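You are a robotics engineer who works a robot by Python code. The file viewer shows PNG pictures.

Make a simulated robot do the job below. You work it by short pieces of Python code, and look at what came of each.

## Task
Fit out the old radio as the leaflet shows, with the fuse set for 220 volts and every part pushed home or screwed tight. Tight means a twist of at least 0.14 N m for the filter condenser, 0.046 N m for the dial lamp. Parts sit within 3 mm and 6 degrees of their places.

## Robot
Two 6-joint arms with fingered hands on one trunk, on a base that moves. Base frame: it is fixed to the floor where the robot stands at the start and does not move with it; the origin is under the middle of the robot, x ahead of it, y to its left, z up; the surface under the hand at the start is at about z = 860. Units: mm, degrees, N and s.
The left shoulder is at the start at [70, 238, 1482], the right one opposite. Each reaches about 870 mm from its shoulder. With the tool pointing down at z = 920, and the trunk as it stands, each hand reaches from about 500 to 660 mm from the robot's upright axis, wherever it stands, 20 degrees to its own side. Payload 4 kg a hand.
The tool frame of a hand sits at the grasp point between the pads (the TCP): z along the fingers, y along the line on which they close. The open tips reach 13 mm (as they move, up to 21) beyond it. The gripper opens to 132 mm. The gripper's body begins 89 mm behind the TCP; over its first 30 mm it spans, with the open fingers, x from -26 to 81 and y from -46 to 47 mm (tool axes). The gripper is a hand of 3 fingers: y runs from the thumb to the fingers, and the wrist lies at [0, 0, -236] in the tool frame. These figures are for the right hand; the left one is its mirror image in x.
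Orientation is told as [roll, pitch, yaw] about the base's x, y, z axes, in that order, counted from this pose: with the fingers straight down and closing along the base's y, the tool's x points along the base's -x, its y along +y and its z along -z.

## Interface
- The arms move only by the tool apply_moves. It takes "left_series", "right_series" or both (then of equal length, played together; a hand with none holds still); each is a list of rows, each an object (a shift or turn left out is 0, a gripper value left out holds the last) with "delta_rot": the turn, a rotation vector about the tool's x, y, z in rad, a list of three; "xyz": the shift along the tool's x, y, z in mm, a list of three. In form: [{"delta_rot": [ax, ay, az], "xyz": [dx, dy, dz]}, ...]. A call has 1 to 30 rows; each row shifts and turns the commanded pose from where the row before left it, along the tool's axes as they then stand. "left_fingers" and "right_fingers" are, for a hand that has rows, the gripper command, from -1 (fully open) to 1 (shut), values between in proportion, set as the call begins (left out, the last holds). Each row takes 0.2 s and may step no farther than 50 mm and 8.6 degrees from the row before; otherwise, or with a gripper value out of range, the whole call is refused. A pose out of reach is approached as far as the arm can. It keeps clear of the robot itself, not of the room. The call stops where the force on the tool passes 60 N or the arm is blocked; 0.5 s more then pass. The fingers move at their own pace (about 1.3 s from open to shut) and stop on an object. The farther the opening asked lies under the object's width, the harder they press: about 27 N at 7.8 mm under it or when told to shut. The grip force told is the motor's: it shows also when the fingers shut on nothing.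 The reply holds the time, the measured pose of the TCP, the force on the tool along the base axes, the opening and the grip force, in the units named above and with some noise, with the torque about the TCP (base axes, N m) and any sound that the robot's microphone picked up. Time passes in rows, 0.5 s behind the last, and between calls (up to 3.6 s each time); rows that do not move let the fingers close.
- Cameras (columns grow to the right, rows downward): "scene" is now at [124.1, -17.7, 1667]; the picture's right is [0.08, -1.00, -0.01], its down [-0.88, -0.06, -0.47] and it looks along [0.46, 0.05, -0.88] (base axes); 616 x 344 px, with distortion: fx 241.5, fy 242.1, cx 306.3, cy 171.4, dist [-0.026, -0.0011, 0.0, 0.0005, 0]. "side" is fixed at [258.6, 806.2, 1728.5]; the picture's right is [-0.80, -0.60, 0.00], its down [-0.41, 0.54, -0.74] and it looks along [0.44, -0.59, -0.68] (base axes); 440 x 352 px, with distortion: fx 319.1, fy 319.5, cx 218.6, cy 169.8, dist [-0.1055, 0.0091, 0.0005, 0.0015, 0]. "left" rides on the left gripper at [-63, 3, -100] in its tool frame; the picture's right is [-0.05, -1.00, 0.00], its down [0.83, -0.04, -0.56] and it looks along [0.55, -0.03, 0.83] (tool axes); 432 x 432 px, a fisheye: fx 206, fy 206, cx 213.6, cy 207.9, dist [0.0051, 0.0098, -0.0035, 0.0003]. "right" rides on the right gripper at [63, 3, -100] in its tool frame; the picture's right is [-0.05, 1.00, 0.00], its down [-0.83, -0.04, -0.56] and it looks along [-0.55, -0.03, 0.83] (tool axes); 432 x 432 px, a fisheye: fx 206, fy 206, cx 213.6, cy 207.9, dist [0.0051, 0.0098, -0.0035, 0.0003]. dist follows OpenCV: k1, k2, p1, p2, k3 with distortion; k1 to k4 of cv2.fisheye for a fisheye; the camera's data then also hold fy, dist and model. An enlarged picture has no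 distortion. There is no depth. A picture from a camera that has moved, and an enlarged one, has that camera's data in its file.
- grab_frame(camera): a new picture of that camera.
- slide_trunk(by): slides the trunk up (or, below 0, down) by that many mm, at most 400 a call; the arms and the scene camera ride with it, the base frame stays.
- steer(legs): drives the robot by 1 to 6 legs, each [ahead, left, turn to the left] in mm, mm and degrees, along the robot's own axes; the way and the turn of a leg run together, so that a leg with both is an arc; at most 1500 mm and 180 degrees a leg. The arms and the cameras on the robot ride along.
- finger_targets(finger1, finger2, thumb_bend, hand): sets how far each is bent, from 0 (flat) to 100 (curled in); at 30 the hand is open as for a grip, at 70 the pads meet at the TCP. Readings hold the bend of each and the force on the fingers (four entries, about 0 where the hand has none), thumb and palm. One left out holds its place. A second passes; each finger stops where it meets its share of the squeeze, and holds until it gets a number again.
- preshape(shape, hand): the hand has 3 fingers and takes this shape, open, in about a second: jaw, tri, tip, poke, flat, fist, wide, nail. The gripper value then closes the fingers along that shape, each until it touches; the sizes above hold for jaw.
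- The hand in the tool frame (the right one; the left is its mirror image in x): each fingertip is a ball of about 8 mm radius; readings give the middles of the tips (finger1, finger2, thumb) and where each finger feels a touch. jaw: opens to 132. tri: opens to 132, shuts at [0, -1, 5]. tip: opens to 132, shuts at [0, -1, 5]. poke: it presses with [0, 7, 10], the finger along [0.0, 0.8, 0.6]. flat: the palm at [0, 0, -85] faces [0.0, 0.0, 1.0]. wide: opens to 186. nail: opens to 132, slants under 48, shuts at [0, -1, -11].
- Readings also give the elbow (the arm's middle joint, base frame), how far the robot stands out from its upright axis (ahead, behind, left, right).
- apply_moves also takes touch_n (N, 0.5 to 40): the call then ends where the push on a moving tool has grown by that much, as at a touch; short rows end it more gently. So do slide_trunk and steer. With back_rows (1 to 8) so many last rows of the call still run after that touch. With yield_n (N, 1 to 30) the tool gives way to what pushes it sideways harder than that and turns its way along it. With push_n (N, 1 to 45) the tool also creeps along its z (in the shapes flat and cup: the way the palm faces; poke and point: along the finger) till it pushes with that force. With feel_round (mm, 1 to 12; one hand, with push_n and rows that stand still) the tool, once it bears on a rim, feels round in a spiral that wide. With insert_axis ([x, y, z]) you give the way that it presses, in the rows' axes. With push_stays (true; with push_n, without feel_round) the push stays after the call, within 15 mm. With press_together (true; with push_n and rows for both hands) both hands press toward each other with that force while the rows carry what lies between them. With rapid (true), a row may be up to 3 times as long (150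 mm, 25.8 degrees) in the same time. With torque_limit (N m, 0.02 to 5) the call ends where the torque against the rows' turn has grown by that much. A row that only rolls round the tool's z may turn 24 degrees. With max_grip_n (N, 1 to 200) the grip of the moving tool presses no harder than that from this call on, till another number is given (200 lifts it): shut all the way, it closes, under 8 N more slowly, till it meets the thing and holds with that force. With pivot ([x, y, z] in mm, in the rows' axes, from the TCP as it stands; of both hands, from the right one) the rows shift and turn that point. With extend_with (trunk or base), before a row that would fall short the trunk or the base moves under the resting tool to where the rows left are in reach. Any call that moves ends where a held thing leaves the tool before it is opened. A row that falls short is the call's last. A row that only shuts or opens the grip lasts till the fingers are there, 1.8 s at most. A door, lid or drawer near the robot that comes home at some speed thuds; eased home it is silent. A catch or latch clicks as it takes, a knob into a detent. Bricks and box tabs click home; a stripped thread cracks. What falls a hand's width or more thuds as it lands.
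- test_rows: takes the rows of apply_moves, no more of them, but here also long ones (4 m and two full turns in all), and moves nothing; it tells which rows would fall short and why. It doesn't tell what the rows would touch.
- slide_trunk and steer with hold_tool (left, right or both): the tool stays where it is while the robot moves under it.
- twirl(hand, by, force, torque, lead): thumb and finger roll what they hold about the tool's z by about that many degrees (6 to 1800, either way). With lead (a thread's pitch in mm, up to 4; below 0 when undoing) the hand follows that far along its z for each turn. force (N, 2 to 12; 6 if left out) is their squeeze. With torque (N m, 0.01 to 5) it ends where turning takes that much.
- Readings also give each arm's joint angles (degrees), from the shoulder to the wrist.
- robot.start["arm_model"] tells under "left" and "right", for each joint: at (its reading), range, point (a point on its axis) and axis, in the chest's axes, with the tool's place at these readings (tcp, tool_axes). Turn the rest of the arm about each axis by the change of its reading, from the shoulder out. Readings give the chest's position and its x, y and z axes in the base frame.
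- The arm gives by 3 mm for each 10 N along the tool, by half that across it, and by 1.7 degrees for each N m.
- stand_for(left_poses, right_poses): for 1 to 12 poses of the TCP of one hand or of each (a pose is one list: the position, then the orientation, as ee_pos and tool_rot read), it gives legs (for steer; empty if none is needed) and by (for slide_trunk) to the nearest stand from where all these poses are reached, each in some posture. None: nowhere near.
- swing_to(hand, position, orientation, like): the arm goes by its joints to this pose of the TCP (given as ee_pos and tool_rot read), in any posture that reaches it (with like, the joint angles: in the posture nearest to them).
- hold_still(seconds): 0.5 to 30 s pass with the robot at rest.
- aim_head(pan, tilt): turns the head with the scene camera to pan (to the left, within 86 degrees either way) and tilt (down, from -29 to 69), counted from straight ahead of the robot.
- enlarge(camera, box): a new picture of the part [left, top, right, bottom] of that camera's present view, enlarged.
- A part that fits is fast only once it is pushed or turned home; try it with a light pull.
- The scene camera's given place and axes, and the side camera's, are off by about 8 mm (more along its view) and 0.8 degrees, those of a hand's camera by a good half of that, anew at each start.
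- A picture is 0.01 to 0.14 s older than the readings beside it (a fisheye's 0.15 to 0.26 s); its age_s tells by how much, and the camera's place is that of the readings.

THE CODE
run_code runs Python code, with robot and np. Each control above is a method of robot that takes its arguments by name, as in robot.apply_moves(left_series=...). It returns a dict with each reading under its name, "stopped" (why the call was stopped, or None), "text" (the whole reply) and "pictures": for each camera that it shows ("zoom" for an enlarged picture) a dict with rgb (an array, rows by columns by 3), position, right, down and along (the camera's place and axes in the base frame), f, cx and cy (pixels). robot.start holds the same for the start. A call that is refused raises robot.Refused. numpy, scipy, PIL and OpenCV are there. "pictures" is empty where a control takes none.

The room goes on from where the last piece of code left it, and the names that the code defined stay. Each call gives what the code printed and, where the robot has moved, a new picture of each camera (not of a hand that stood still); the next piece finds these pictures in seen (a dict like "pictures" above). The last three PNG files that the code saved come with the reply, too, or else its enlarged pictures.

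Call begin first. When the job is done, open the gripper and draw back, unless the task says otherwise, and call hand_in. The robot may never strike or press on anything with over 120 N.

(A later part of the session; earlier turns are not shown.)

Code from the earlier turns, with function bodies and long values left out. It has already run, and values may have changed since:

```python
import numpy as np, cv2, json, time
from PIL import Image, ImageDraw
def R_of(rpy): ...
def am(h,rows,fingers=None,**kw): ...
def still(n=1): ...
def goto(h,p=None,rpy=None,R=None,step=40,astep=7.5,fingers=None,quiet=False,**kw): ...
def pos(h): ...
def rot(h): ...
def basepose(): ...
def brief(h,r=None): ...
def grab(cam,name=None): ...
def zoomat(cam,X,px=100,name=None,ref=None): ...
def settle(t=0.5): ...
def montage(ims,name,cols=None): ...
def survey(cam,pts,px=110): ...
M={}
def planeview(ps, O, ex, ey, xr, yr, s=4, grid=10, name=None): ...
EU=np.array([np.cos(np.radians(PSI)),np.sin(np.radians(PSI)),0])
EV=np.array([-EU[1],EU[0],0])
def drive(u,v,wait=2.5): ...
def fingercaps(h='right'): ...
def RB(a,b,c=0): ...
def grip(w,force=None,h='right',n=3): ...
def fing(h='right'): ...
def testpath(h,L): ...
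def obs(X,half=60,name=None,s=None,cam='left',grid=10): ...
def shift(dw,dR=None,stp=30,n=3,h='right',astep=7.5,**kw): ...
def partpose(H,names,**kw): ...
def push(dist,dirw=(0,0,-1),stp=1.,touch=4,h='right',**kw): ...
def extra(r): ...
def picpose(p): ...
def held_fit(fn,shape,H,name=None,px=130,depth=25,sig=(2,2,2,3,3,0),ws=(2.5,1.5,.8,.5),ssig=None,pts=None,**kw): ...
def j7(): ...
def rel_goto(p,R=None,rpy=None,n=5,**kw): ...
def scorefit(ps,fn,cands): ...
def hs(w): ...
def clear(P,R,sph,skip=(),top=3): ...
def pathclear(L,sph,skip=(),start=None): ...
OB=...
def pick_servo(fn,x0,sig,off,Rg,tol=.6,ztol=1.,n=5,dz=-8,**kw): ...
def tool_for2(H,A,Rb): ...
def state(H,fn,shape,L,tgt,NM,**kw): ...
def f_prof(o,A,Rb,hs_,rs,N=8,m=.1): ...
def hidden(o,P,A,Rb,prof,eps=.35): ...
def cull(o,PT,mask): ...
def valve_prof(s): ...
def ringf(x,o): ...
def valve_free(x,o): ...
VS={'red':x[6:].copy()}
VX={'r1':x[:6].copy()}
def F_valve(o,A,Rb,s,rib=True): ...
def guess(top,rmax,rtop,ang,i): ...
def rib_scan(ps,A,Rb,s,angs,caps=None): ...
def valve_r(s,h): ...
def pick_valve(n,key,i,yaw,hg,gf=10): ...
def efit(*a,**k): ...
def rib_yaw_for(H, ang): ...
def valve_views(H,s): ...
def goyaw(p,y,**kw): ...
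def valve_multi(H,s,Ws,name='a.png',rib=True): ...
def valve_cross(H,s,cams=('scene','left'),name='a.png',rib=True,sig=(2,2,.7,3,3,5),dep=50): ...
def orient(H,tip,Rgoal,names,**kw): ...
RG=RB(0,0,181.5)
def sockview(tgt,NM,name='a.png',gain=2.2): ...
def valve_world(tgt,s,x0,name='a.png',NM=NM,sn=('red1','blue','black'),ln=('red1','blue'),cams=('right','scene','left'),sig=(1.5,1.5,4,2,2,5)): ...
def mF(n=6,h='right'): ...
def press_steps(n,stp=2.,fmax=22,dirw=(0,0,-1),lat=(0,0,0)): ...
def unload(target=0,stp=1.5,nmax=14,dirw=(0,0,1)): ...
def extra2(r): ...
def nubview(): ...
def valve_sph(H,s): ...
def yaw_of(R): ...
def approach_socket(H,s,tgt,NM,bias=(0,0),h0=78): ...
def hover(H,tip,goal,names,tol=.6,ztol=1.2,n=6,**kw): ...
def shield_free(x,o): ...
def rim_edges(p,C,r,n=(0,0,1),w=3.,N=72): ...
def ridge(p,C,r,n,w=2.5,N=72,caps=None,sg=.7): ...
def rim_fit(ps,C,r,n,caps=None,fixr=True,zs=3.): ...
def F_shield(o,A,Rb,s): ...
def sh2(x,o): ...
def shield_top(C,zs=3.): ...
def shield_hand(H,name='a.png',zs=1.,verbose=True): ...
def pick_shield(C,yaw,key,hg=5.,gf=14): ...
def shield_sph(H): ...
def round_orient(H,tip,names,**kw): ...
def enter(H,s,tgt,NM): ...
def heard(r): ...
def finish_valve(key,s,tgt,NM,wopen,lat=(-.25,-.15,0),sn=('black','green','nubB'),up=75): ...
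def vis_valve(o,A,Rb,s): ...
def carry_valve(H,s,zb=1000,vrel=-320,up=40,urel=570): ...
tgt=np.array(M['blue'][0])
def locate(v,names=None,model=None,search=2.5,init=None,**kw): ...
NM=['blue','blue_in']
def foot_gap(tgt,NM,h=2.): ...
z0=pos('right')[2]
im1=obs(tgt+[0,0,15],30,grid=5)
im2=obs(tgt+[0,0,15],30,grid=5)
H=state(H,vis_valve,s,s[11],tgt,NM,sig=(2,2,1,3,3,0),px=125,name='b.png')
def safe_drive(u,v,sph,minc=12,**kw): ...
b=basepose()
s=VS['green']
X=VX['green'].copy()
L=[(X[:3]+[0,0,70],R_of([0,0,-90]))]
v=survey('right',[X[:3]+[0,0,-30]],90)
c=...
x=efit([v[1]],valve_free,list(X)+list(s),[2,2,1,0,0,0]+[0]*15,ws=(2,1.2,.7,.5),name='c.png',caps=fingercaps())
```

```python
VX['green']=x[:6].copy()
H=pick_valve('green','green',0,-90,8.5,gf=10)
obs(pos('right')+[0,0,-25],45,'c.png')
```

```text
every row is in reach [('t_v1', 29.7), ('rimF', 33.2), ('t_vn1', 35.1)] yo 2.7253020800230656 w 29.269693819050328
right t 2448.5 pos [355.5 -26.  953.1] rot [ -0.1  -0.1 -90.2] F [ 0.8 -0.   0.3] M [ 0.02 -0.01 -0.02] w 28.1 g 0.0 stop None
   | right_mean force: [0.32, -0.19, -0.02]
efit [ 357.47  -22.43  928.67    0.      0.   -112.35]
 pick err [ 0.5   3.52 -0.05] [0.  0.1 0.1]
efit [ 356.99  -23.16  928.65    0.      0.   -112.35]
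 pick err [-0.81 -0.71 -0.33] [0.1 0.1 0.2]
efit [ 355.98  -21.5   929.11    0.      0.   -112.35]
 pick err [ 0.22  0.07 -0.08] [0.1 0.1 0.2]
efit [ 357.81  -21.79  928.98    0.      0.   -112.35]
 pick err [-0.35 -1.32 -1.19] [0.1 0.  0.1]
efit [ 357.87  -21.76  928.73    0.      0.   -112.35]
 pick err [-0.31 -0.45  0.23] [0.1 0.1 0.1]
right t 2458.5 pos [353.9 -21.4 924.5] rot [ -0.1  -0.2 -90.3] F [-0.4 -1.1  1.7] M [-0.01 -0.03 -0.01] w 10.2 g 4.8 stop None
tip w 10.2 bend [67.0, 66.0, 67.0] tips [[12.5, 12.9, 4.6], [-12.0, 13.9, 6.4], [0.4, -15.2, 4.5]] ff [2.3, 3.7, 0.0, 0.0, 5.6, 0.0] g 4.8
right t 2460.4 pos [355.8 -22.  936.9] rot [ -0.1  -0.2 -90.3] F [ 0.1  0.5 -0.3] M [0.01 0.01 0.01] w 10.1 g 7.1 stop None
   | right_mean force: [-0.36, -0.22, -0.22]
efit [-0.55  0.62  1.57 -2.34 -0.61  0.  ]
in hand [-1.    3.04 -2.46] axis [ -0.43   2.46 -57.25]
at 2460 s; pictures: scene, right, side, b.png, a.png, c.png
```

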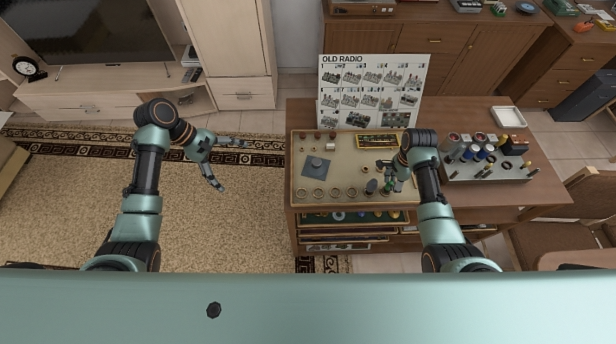

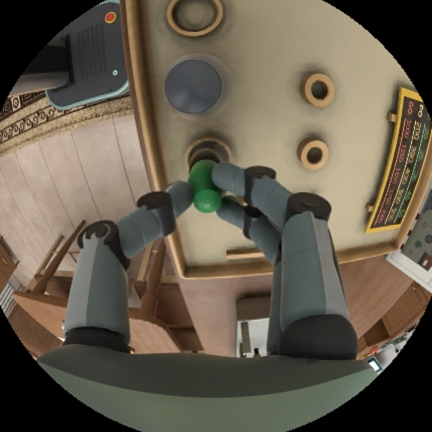

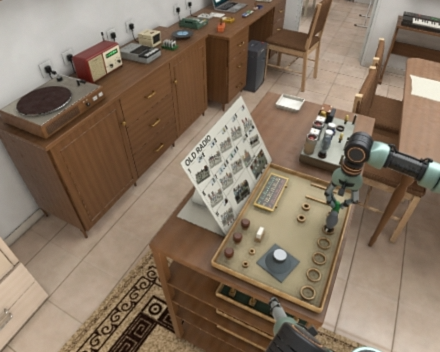

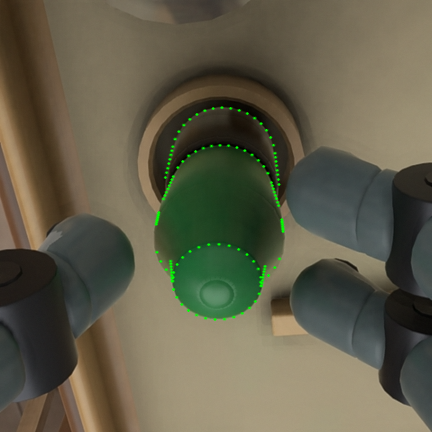

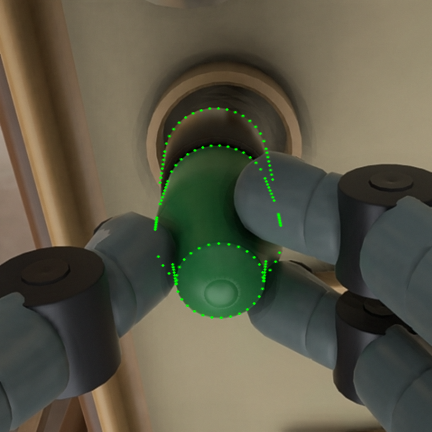

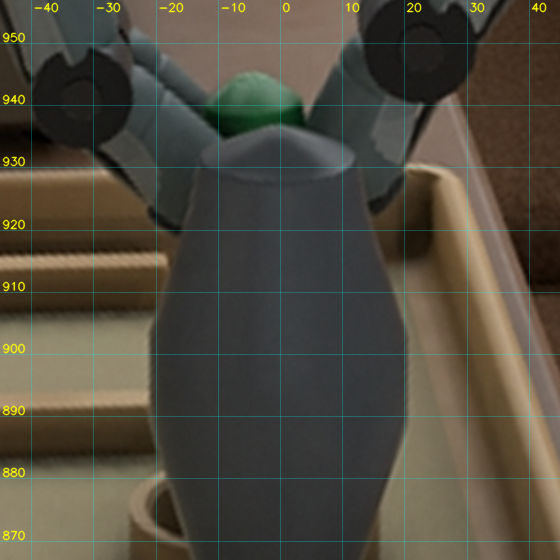

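```python
Lh=s[11];am('right',still(8));fing()
carry_valve(H,s,zb=1028,vrel=-330,up=45)
sph=np.vstack([hs(14),valve_sph(H,s)])
safe_drive(-95,-150,sph)
tgt=np.array(M['green'][0]);NM=['black','black_in','green']
H=held_fit(vis_valve,s,H,sig=(2,2,.5,3,3,0),px=125)
P,Rg=tool_for2(H,tgt+[0,0,80+Lh],RG);P2,_=tool_for2(H,tgt+[0,0,-11+Lh],RG)
L=[(np.r_[P[:2],pos('right')[2]],Rg),(P,Rg),(P2,Rg)]
t=testpath('right',L);c=pathclear(L,sph,skip=['s_green','chassis']);print(t,c)
if 'every' in t and c[0][1]>5:
    rel_goto(L[0][0],Rg,stp=15,n=1);rel_goto(P,Rg,stp=15)
    H=valve_cross(H,s,cams=('scene',),name='b.png',dep=45)
    A,Rb,v=partpose(H,NM);print(A+Rb@[0,0,-Lh]-tgt,Rb[:2,2]*57.3);fing()
```

```text
tip w 10.1 bend [67.0, 66.0, 67.0] tips [[12.5, 12.9, 4.6], [-12.0, 13.9, 6.4], [0.4, -15.2, 4.5]] ff [2.7, 3.7, 0.0, 0.0, 5.7, 0.0] g 6.7
every row is in reach [('t_v1', 26.5), ('rimF', 27.1), ('t_vn1', 31.8)] [   2.46   -0.43 -156.23]
right t 2470.1 pos [ 424.7  -61.2 1088. ] rot [   2.3   -0.8 -156.3] F [-0.1 -0.4 -1.7] M [-0.02  0.    0.  ] w 10.2 g 7.2 stop None
tip w 10.2 bend [67.0, 66.0, 67.0] tips [[12.5, 12.9, 4.6], [-12.0, 13.9, 6.4], [0.4, -15.2, 4.5]] ff [2.5, 4.8, 0.0, 0.1, 6.3, 0.0] g 7.2
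drive clear [('vn_blue', 18.9), ('condA', 41.4), ('condB', 41.4)]
base [ -90.4  -149.31    0.2 ]
efit [-0.12  0.17  0.34 -0.41 -0.22  0.  ]
in hand [-1.12  3.21 -2.12] axis [ -0.38   2.92 -57.22]
every row is in reach [('trafo', 19.3), ('lampB', 21.3), ('s_black', 23.9)]
right t 2477.7 pos [ 448.  -488.9 1088.5] rot [   2.8   -0.5 -156.2] F [-0.2 -0.3  0. ] M [-0.02  0.01 -0.03] w 10.2 g 6.4 stop None
right t 2479.4 pos [ 446.5 -492.  1054. ] rot [   2.8   -0.2 -156.3] F [ 0.5  0.2 -0.4] M [0.03 0.01 0.02] w 10.2 g 6.9 stop None
   | right_mean force: [-0.01, 0.15, -0.3]
rib scan 1.0 106
efit [ 0.25 -0.12 -0.08  0.2  -0.21  2.28]
in hand [-0.87  3.09 -2.2 ] axis [ -0.11   2.81 -57.23] bottom [-0.75  0.04 59.93]
locate d [ 0.36 -0.12 -1.65] rot [-0.01 -0.01 -0.  ] {'black': 0.85, 'black_in': 0.85, 'green': 0.75}
[-1.16  1.76 79.1 ] [0.02 0.14]
tip w 10.2 bend [67.0, 66.0, 67.0] tips [[12.5, 12.9, 4.6], [-12.0, 13.9, 6.4], [0.4, -15.2, 4.5]] ff [2.5, 4.8, 0.0, 0.0, 6.2, 0.1] g 6.9
at 2479 s; pictures: scene, right, left, side, b.png
```

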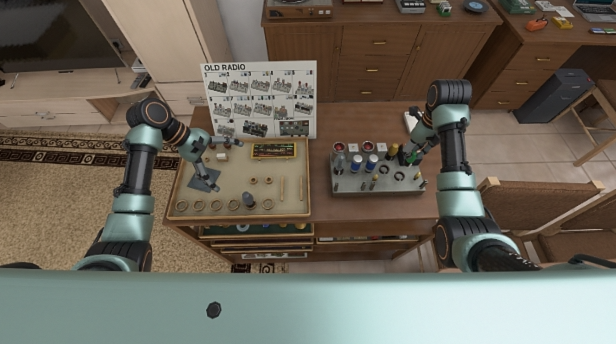

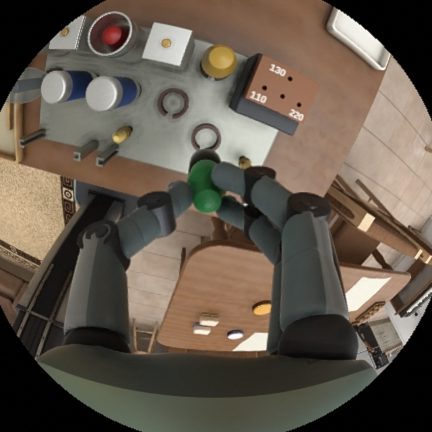

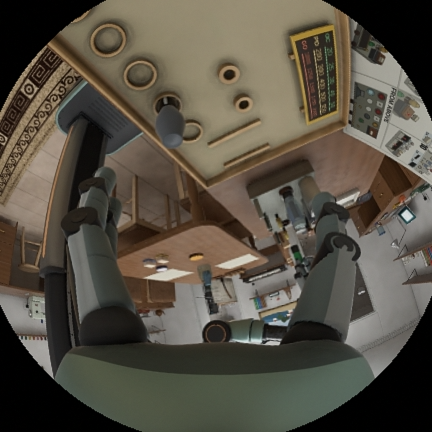

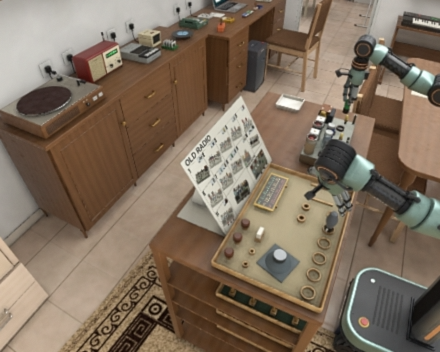

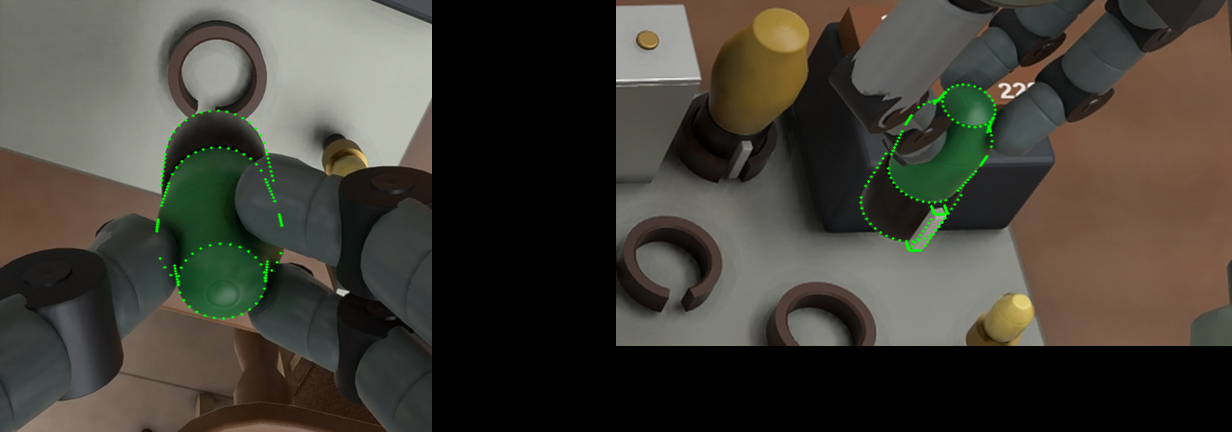

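```python
DINIT=np.array([-.3,-1.,0.])
H=approach_socket(H,s,tgt,NM,bias=(0,0))
b=grab('scene');z1=zoomat('scene',tgt+[-10,0,10],30,ref=b);Image.fromarray(np.clip((z1['rgb']/255.)**.6*255*1.2,0,255).astype(np.uint8)).save('c.png')
```

```text
orient [ 0.14 -0.02 -2.42]
 hover err [ 1.29 -0.8  -1.52] tilt [0.03 0.01] d [ 0.5  1.  -0.1]
 hover err [ 0.03 -0.15 -0.93] tilt [-0.   -0.03] d [-1.   0.7 -0.1]
efit [-0.21  0.02  0.24 -0.31  0.02  0.  ]
in hand [-1.08  3.11 -1.96] axis [ -0.24   3.1  -57.22]
 orient [-0.34 -0.1   0.21]
 hover err [  1.64  -1.25 -11.36] tilt [0.14 0.1 ] d [0.4 0.5 0.5]
 hover err [ 0.09  0.23 -1.33] tilt [0.1  0.13] d [ 1.3  0.  -0.3]
 hover err [-0.17 -0.1  -0.36] tilt [0.08 0.08] d [-0.   0.8  1. ]
locate d [-0.02  0.76  0.93] rot [-0.   -0.01  0.07] {'black': 0.85, 'black_in': 0.85, 'green': 0.56}
at 2490 s; pictures: scene, right, side, b.png, a.png, c.png
```

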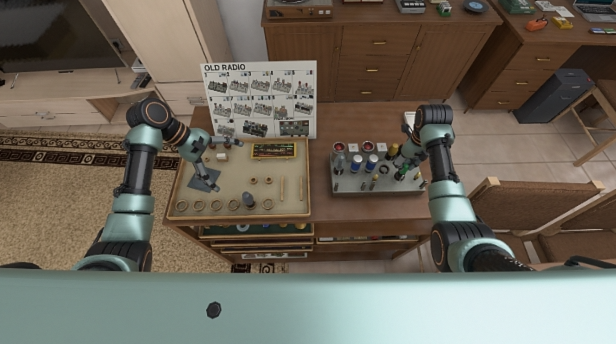

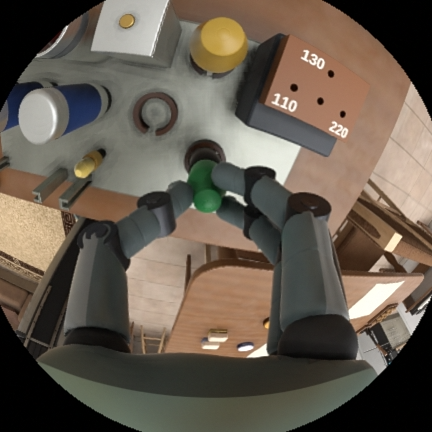

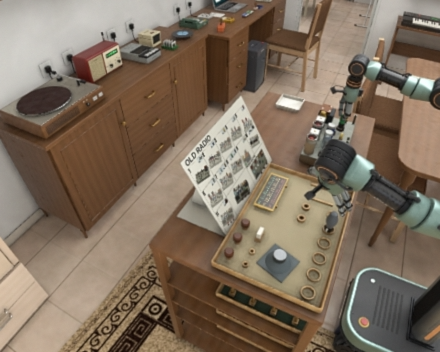

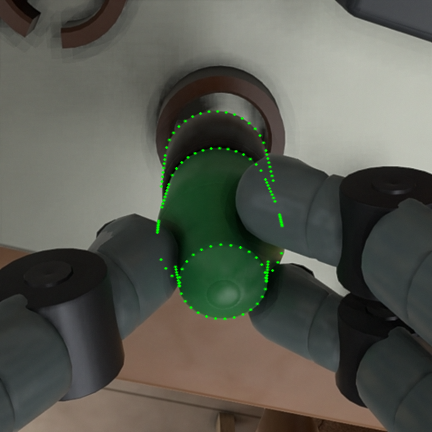

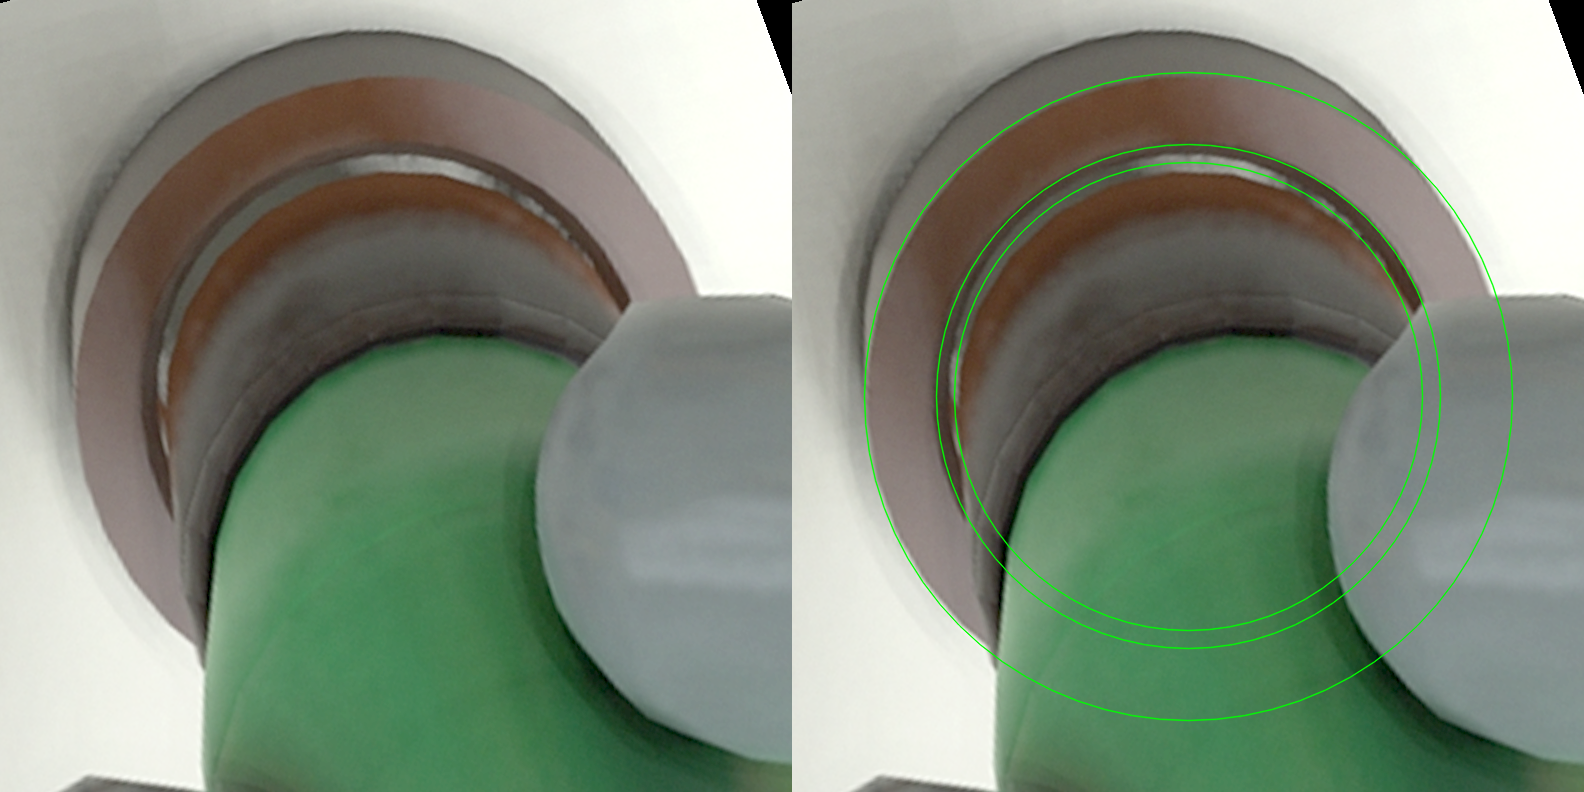

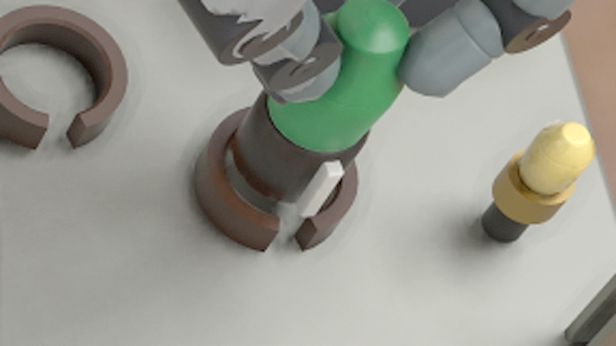

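```python
H4=valve_cross(H,s,cams=('scene',),name='b.png',dep=45,sig=(1,1,.3,1,1,5))
A,Rb,v=partpose(H4,NM);print(A+Rb@[0,0,-Lh]-tgt,Rb[:2,2]*57.3,np.degrees(np.arctan2(Rb[1,0],Rb[0,0])))
vs=survey('scene',[tgt+[-10,0,5],M['black'][0]],30);locate(vs,['black','black_in','green'],search=4,init=[.4,-1.4,1.5],sp=15,sa=.05)
hb=(A+Rb@[0,0,-Lh])[2]
im=[planeview([vs[1]],[tgt[0],tgt[1],z],-EV,EU,[-12,12],[-25,-1],s=20,grid=2) for z in (916,hb,hb+22.6)]
montage([np.clip((i/255.)**.6*255*1.2,0,255).astype(np.uint8) for i in im],'a.png',3)
```

```text
rib scan 2.5 83
efit [ 0.24  0.11 -0.31  0.01 -0.23  2.67]
in hand [-0.84  3.22 -2.27] axis [ -0.02   3.17 -57.21] bottom [-0.81 -0.21 59.83]
locate d [-0.02  0.76  0.93] rot [-0.01 -0.01  0.06] {'black': 0.88, 'black_in': 0.85, 'green': 0.6}
[0.19 0.08 3.14] [0.31 0.1 ] -176.16563356369318
locate d [ 1.2  -0.13  2.36] rot [-0.01 -0.    0.01] {'black': 0.92, 'black_in': 0.79, 'green': 0.5}
at 2490 s; pictures: b.png, a.png
```

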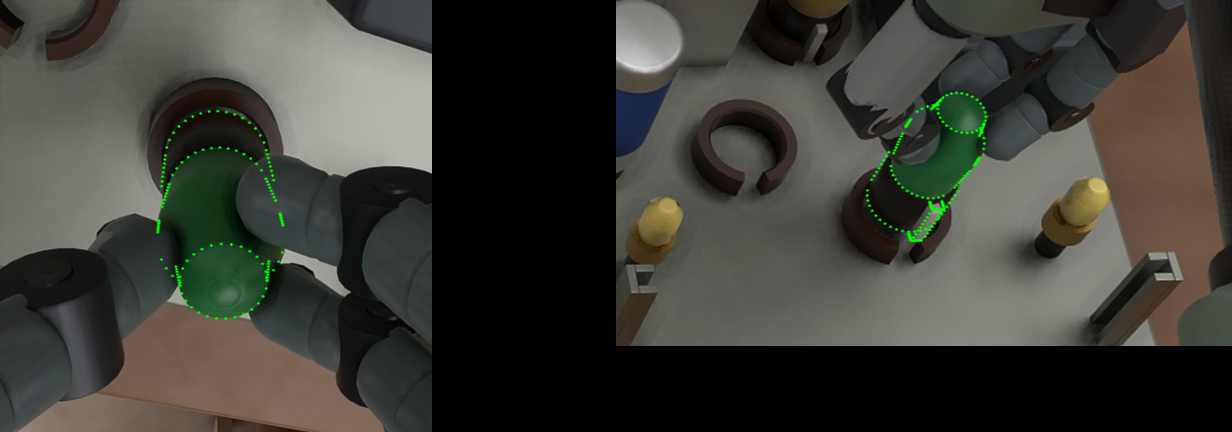

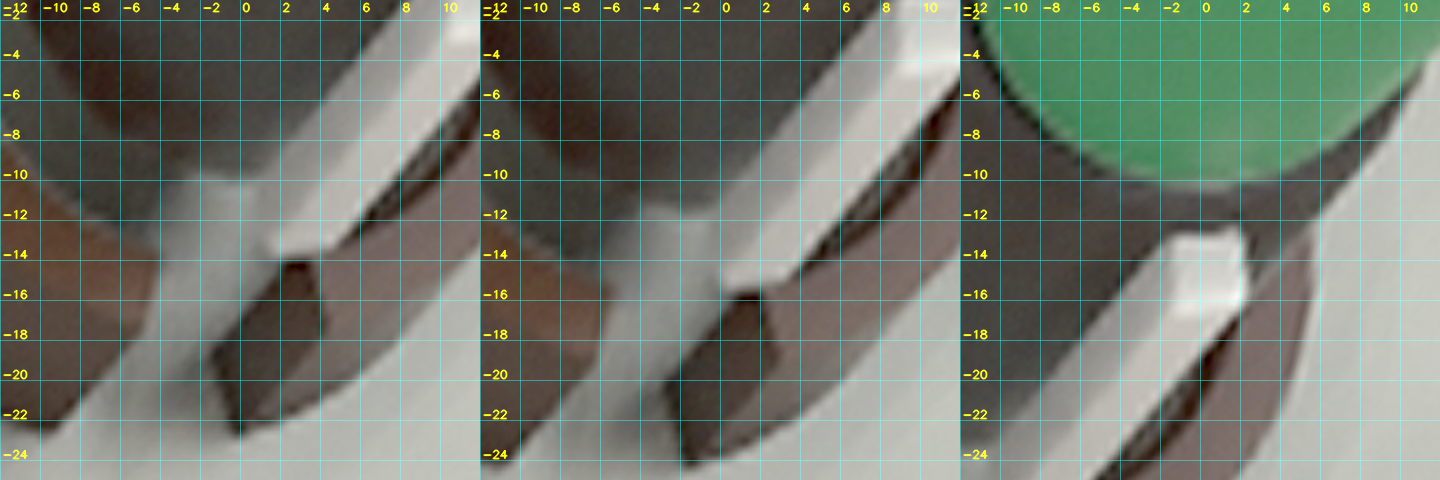

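```python
H=H4
orient(H,[0,0,-Lh],RG,NM)
hover(H,[0,0,-Lh],tgt+[0,0,2.5],NM,tol=.4,ztol=.9,n=8)
H=enter(H,s,tgt,NM)
```

```text
orient [ 0.09 -0.31 -2.34]
 hover err [-0.92  0.55 -0.62] tilt [-0.08 -0.02] d [ 1.3 -0.2  1.1]
 hover err [-0.14 -0.41 -0.19] tilt [-0.09  0.1 ] d [-0.   0.9  0.5]
 hover err [-0.1  -0.28 -0.14] tilt [-0.1  0.1] d [-0.   0.9  0.4]
right t 2497.9 pos [ 448.5 -494.6  972.4] rot [   3.3    0.1 -161.1] F [-0.1 -0.5  0.9] M [-0.05 -0.04  0.01] w 9.8 g 10.0 stop stopped in row 16 (right hand): the force on the tool changed by as much as was asked; the commanded pose now lies on the row's line, as far along as the tool got
   | stopped in row 16 (right hand): the force on the tool changed by as much as was asked; the commanded pose now lies on the row's line, as far along as the tool got
down 4.899999999999977
tip w 9.8 bend [67.0, 66.0, 67.0] tips [[12.5, 12.9, 4.6], [-12.0, 13.9, 6.4], [0.1, -13.6, 4.0]] ff [4.2, 6.1, 0.0, 0.0, 8.2, 0.0] g 10.0
in hand [-0.76  4.15 -2.06] axis [  0.28   4.86 -57.09]
 bottom [ 0.38  0.06 -2.3 ] tilt [ 0.57 -1.42] yaw -178.3
locate d [0.15 0.08 0.19] rot [-0.02 -0.01  0.01] {'black': 0.85, 'black_in': 0.94, 'green': 0.52}
at 2498 s; pictures: scene, right, side, a.png
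```

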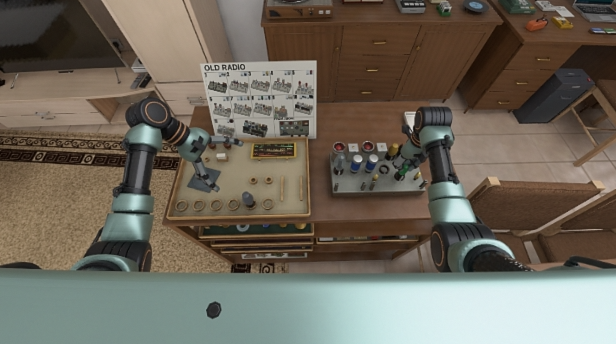

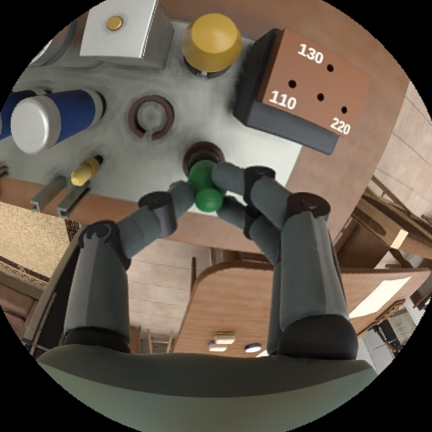

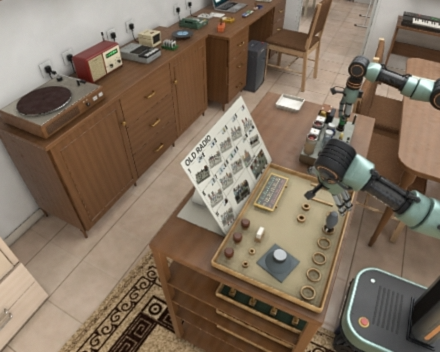

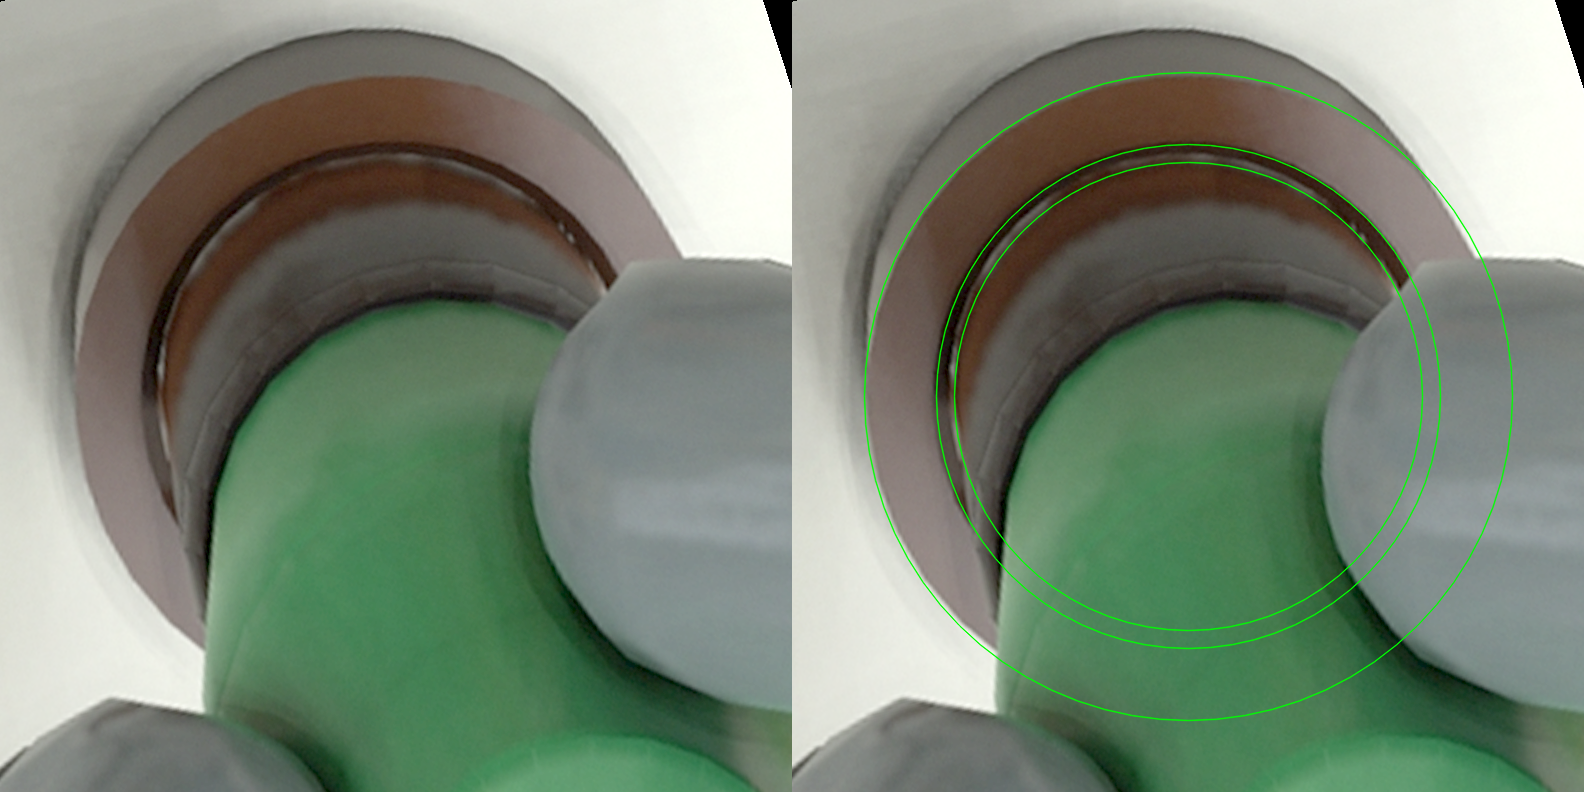

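```python
shift([-.7,1.3,0],stp=1,n=4)
press_steps(4,2.2,8,lat=np.array([-.1,0,0]))
H=state(H,vis_valve,s,s[11],tgt,NM,sig=(2,2,1,3,3,0),px=125,name='b.png')
```

```text
0 [ 447.2 -492.9  973.2] [ 0.4 -1.5  3. ] w 9.6 [5.2, 6.9, 0.0, 0.1, 8.7]
1 [ 445.2 -493.4  970.7] [ 0.6 -1.2  5. ] w 9.6 [5.6, 7.1, 0.0, 0.0, 9.2]
2 [ 447.5 -492.8  969.6] [ 0.6 -1.4  7.4] w 9.5 [5.9, 7.7, 0.1, 0.1, 10.3]
3 [ 447.6 -492.5  969.2] [ 1.1 -1.1  9. ] w 9.9 [6.2, 8.5, 0.0, 0.1, 10.9]
in hand [ 0.61  3.81 -3.62] axis [  2.64   3.29 -57.14]
 bottom [-0.78 -0.04 -3.61] tilt [2.   1.12] yaw -178.3
at 2505 s; pictures: scene, side, b.png
```

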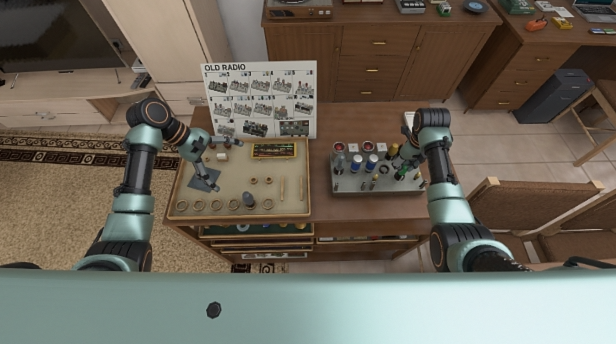

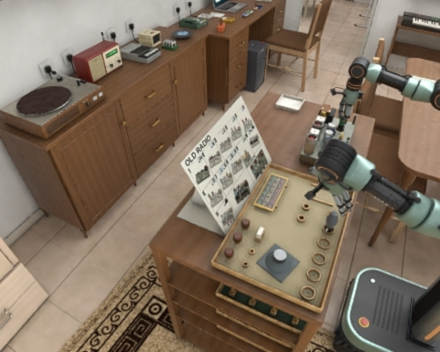

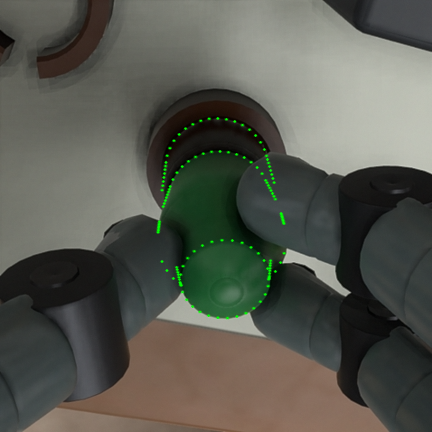

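```python
x,ps=valve_world(tgt,s,list(tgt+[0,0,Lh-4.5])+[0,0,181.5],NM=NM,sn=('black','black_in'),cams=('right','scene'),sig=(1.5,1.5,2,2,2,5),name='c.png')
e=tgt[:2]-x[:2];print('top offset',-e)
if np.linalg.norm(e)<2.5:
    shift([.6*e[0],.6*e[1],0],stp=1,n=3)
    finish_valve('green',s,tgt,NM,28,lat=(-.1,0,0),sn=('black','black_in','nubB'),up=80)
```

```text
locate d [-0.23  0.43  0.41] rot [ 0.02 -0.01  0.07] {'black': 0.9, 'black_in': 0.94, 'green': 0.54}
locate d [-0.39  0.7   4.82] rot [-0.01 -0.01  0.  ] {'black': 0.92, 'black_in': 0.81}
efit [ 447.89 -494.33  974.41   -0.98    1.54  182.45]
bottom [-0.5  -0.33 -3.76] tilt [1.54 0.98]
top offset [1.17 0.74]
0 [ 446.4 -493.5  968.9] [ 1.2 -0.8 12.1] w 11.7 [6.6, 8.6, 0.0, 0.0, 13.0]
1 [ 446.7 -492.3  967.3] [ 0.5 -0.1 14.3] w 11.1 [6.1, 8.7, 0.0, 0.0, 14.6]
2 [ 445.4 -492.4  964.3] [ 0.6  0.1 11.5] w 10.9 [6.1, 8.2, 0.1, 0.0, 13.6]
['heard: snap']
0 [ 445.5 -492.6  964. ] [ 0.3 -0.3 14.3] w 10.9 [6.4, 8.8, 0.0, 0.1, 14.6]
1 [ 446.5 -492.6  962.2] [-0.6 -0.3 17.7] w 11.3 [7.1, 9.8, 0.0, 0.0, 15.7]
 unload [ 446.2 -492.7  962.4] [ 0.6 -0.6 11.1]
 unload [ 444.8 -493.   963.9] [ 1.6 -1.3  4.5]
 unload [ 444.7 -493.   964.4] [ 1.9 -1.3  0.6]
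 unload [ 444.1 -492.1  964.4] [ 2.8 -1.4 -1.2]
 unload [ 444.2 -492.9  965.1] [ 1.9 -0.6 -2.9]
clear [('lampB', 17.9), ('trafo', 22.0), ('fusepanel', 33.4)]
right t 2520.6 pos [ 443.8 -492.5  967.1] rot [   3.2    0.2 -161.1] F [ 0.   0.1 -0.8] M [-0.01  0.   -0.01] w 25.8 g 0.0 stop None
tip w 25.8 bend [62.0, 61.0, 62.0] tips [[11.1, 22.0, 6.6], [-12.1, 21.9, 6.5], [0.2, -23.0, 3.8]] ff [0.0, 0.1, 0.1, 0.0, 0.0, 0.1] g 0.0
right t 2524.6 pos [ 444.8 -492.3 1046.8] rot [   3.2    0.2 -161.1] F [-0.   0.6 -0.4] M [ 0.01 -0.    0.04] w 25.8 g 0.2 stop None
   | right_mean force: [-0.28, -0.11, 0.33]
locate d [-0.51  0.27 -0.5 ] rot [-0.02  0.    0.02] {'black': 0.88, 'black_in': 0.9, 'green': 0.69}
locate d [ 1.66 -0.04  1.16] rot [-0.06  0.    0.04] {'black': 0.98, 'black_in': 0.67, 'nubB': 1.0}
efit [ 445.1  -494.46  970.11   -0.64   -1.19  180.25]
bottom [-0.33 -0.08 -8.07] tilt [-1.19  0.64]
at 2525 s; pictures: scene, right, side, c.png, b.png, a.png
```

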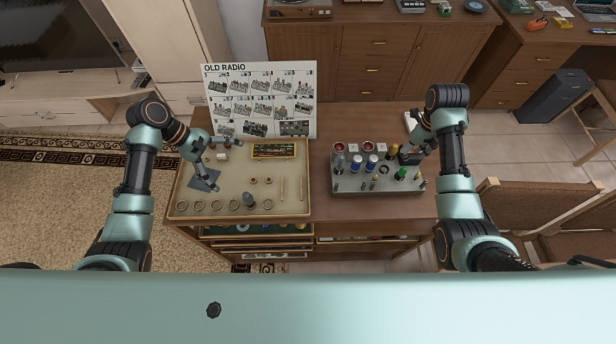

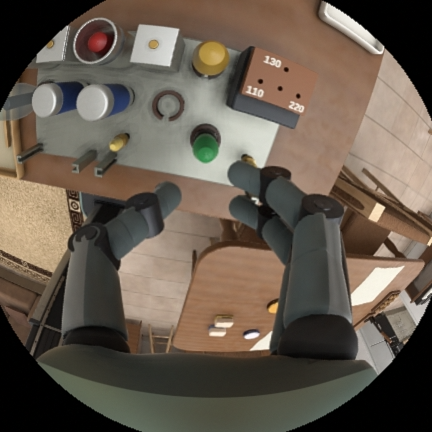

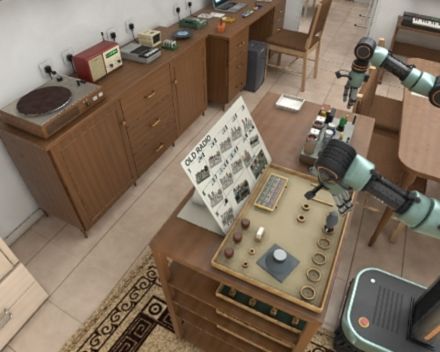

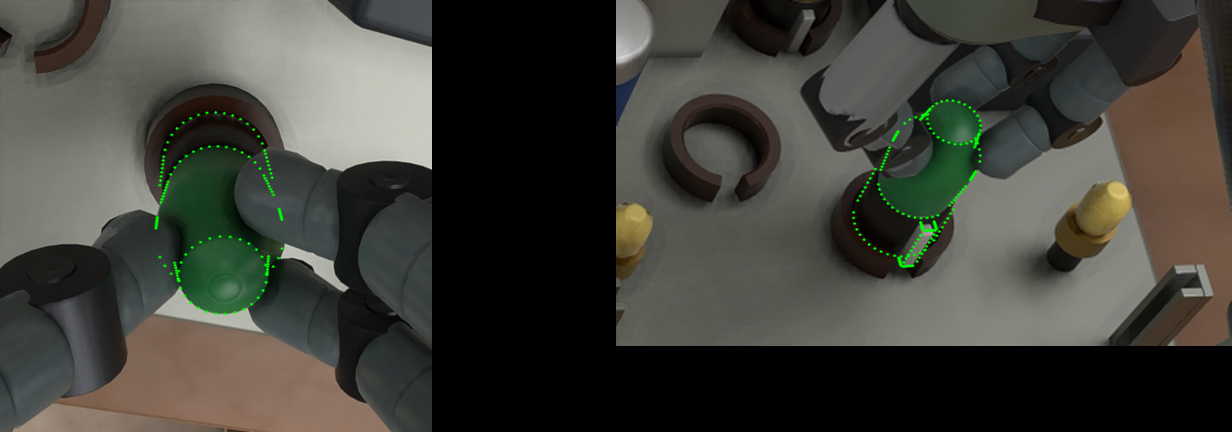

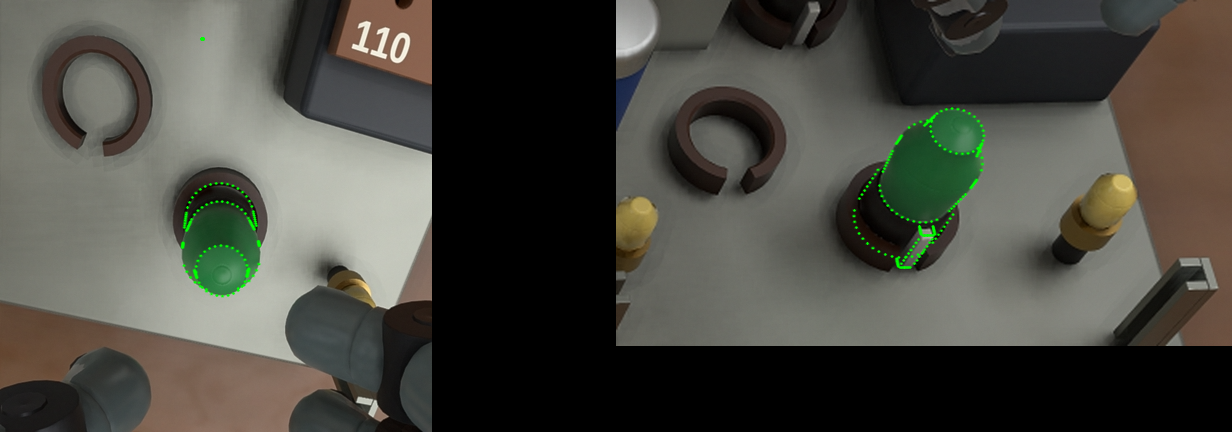

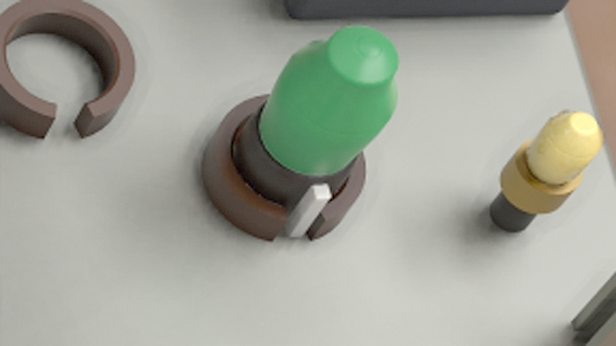

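```python
s=VS['black'];t=M['black'][0]
for y in list(range(-150,-40,15))+[45,60,75]:
    R=R_of([0,0,y]);P=np.r_[t[:2],906+s[11]-7]-R[:,1]*2.5;print(y,clear(P,R,hs(22),top=1),clear(P,R,hs(35),top=1))
b=basepose();goyaw([b[0]+560,b[1]-320,1075],-205);brief('right')
safe_drive(-150,330,hs(30))
X=VX['black'].copy()
L=[(X[:3]+[0,0,60],R_of([0,0,-205]))];print(testpath('right',L),pathclear(L,hs(36)))
goto('right',L[0][0],R=L[0][1],quiet=True);grip(42,n=3);settle(1.)
v=survey('right',[X[:3]+[0,0,-40]],110)
c=scorefit([v[1]],lambda c,o:F_valve(o,X[:3]+[c[0],c[1],0],np.eye(3),s,rib=False),[np.array([i,j]) for i in np.arange(-6,6.1,1) for j in np.arange(-6,6.1,1)]);print(c)
X[:2]+=c
x=efit([v[1]],valve_free,list(X)+list(s),[2,2,1,0,0,0]+[0]*15,ws=(2,1.2,.7,.5),name='c.png',caps=fingercaps())
```

```text
-150 [('condB', 11.3)] [('condB', 7.9)]
-135 [('coilB', 10.9)] [('coilB', 8.7)]
-120 [('coilB', 9.1)] [('coilB', 5.2)]
-105 [('coilB', 9.2)] [('coilB', 5.2)]
-90 [('coilB', 10.6)] [('coilB', 6.4)]
-75 [('coilB', 9.9)] [('coilB', 5.7)]
-60 [('coilB', 9.0)] [('coilB', 5.1)]
-45 [('condB', 6.2)] [('condB', 4.1)]
45 [('condB', 6.5)] [('condB', 4.5)]
60 [('condB', 11.9)] [('condB', 11.6)]
75 [('coilB', 11.0)] [('coilB', 6.3)]
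right t 2526.2 pos [ 469.1 -469.  1074.9] rot [  0.   0. 155.] F [-0.   1.1 -0.2] M [-0.04  0.02  0.02] w 25.8 g 0.0 stop None
drive clear [('vn_blue', 54.1), ('condB', 76.0), ('condA', 76.3)]
base [-154.95  337.2    -0.3 ]
every row is in reach [('t_vn1', 47.8), ('t_v1', 60.9), ('rimF', 118.1)]
[-2.  0.]
efit [354.62  39.91 953.83   0.     0.    72.43]
at 2536 s; pictures: scene, right, left, side, c.png
```

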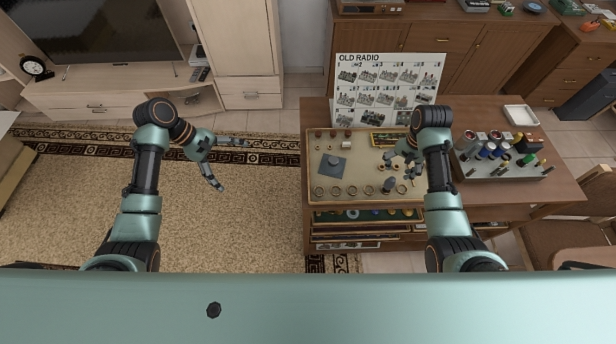

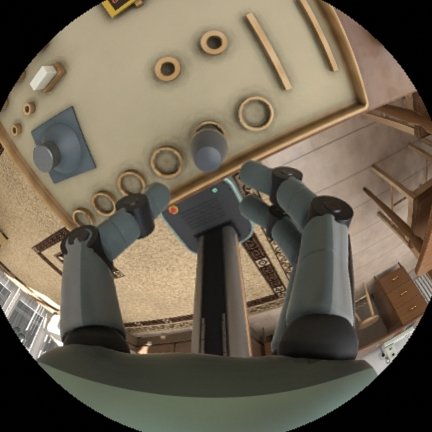

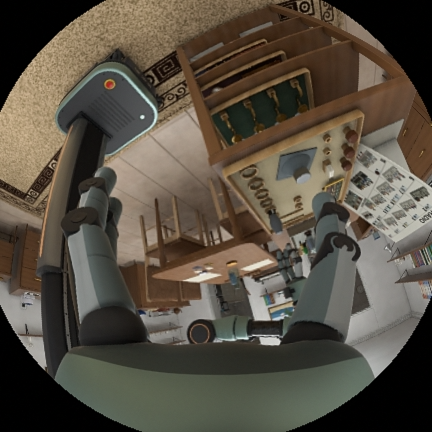

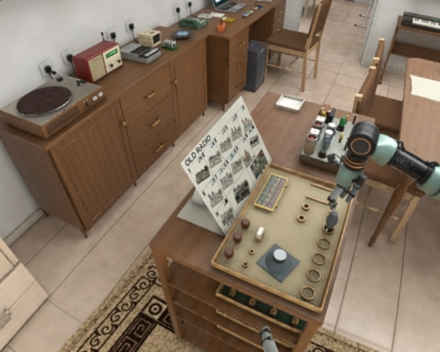

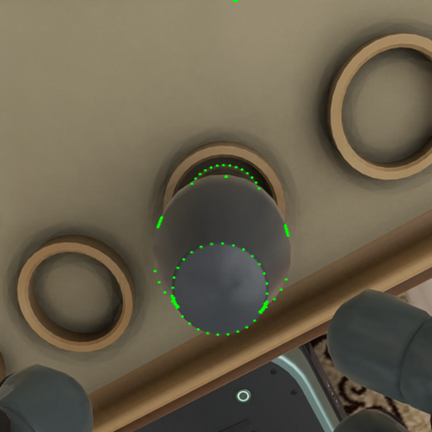

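```python
VX['black']=x[:6].copy()
goyaw(pos('right'),-243);print(j7())
def pick_valve2(n,key,i,yaw,hg,gf=10):
    s=VS[key];X=VX[n].copy();rr=valve_r(s,hg);d=rr+7.3;yo=(d-np.sqrt(d*d-144))/2;w=2*rr+12
    Rg=R_of([0,0,yaw]);off=Rg[:,1]*yo
    g=X[:3]-off+[0,0,-hg+4.7];L=[(g+[0,0,28],Rg),(g,Rg)]
    t=testpath('right',L);c=pathclear(L,hs(w),skip=['t_v%d'%i,'t_vn%d'%i]);print(t,c,'yo',yo,'w',w)
    assert 'every' in t and c[0][1]>3
    grip(w,n=1);rel_goto(g+[0,0,28],Rg,stp=20)
    x0=list(X)+list(s);sg=[2,2,1,0,0,0]+[0]*len(s)
    kw=dict(px=125,dz=-25,ws=(2.5,1.5,.8,.5))
    x=pick_servo(valve_free,x0,sg,off+[0,0,hg-4.7-28],Rg,ztol=3,tol=1,n=3,**kw)
    r=shift([0,0,-28],stp=7,n=4,touch_n=3)
    if r['stopped']: brief('right');return None
    x=pick_servo(valve_free,list(x),sg,off+[0,0,hg-4.7],Rg,ztol=1,tol=.7,n=5,name='b.png',**kw)
    P,R=picpose(grab('right'));H=(R.T@(x[:3]-P),R.T@RB(0,0,X[5]))
    grip(None,gf,n=16);brief('right');fing()
    r=am('right',[{'xyz':[0,0,-2.5]}]*6+still(3));brief('right');extra(r)
    del OB['t_v%d'%i];del OB['t_vn%d'%i]
    return held_fit(vis_valve,s,H,name='a.png',sig=(2,2,1.5,3,3,0),px=125)
H=pick_valve2('black','black',1,-243,11.,gf=11)
obs(pos('right')+[0,0,-35],55,'c.png')
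```

```text
152.0
every row is in reach [('rimF', 52.9), ('tray', 66.5), ('table', 69.5)] yo 1.957806952396563 w 38.091456340056936
right t 2539.5 pos [356.3  41.5 973.8] rot [ -0.3   0.  117.1] F [-0.3 -0.1  0. ] M [-0.02 -0.02  0.04] w 36.8 g 0.1 stop None
   | right_mean force: [0.09, 0.21, -0.01]
efit [356.31  39.19 954.45   0.     0.    72.43]
 pick err [ 0.27 -2.37  1.19] [-0.2  0.2 -0.1]
efit [355.69  39.38 953.86   0.     0.    72.43]
 pick err [ 0.35 -0.1  -0.63] [-0.1  0.1 -0.1]
efit [354.82  39.28 953.58   0.     0.    72.43]
 pick err [ 0.7   0.02 -1.14] [-0.1  0.2  0. ]
efit [355.62  38.79 954.12   0.     0.    72.43]
 pick err [-0.04 -0.78  0.03] [ 0.   0.2 -0. ]
efit [355.57  38.78 953.97   0.     0.    72.43]
 pick err [-0.08 -0.68 -0.1 ] [ 0.   0.2 -0. ]
right t 2549.7 pos [356.8  39.  946.7] rot [ -0.3   0.  117.1] F [ 0.4 -0.3  0. ] M [-0.03  0.01 -0.01] w 19.3 g 7.9 stop None
tip w 19.3 bend [64.0, 64.0, 64.0] tips [[11.7, 17.8, 5.9], [-11.9, 17.5, 6.5], [-0.2, -20.0, 3.7]] ff [3.8, 4.7, 0.0, 0.0, 8.5, 0.0] g 7.9
right t 2551.6 pos [357.1  38.5 961.4] rot [ -0.3   0.  117.1] F [-0.1  0.4 -0.6] M [0.02 0.02 0.  ] w 19.3 g 7.7 stop None
   | right_mean force: [0.04, 0.01, -0.43]
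efit [ 0.09 -0.04 -0.22 -0.02 -0.64  0.  ]
in hand [ 0.67  2.29 -6.42] axis [  0.54   0.31 -57.3 ]
at 2552 s; pictures: scene, right, side, b.png, a.png, c.png
```

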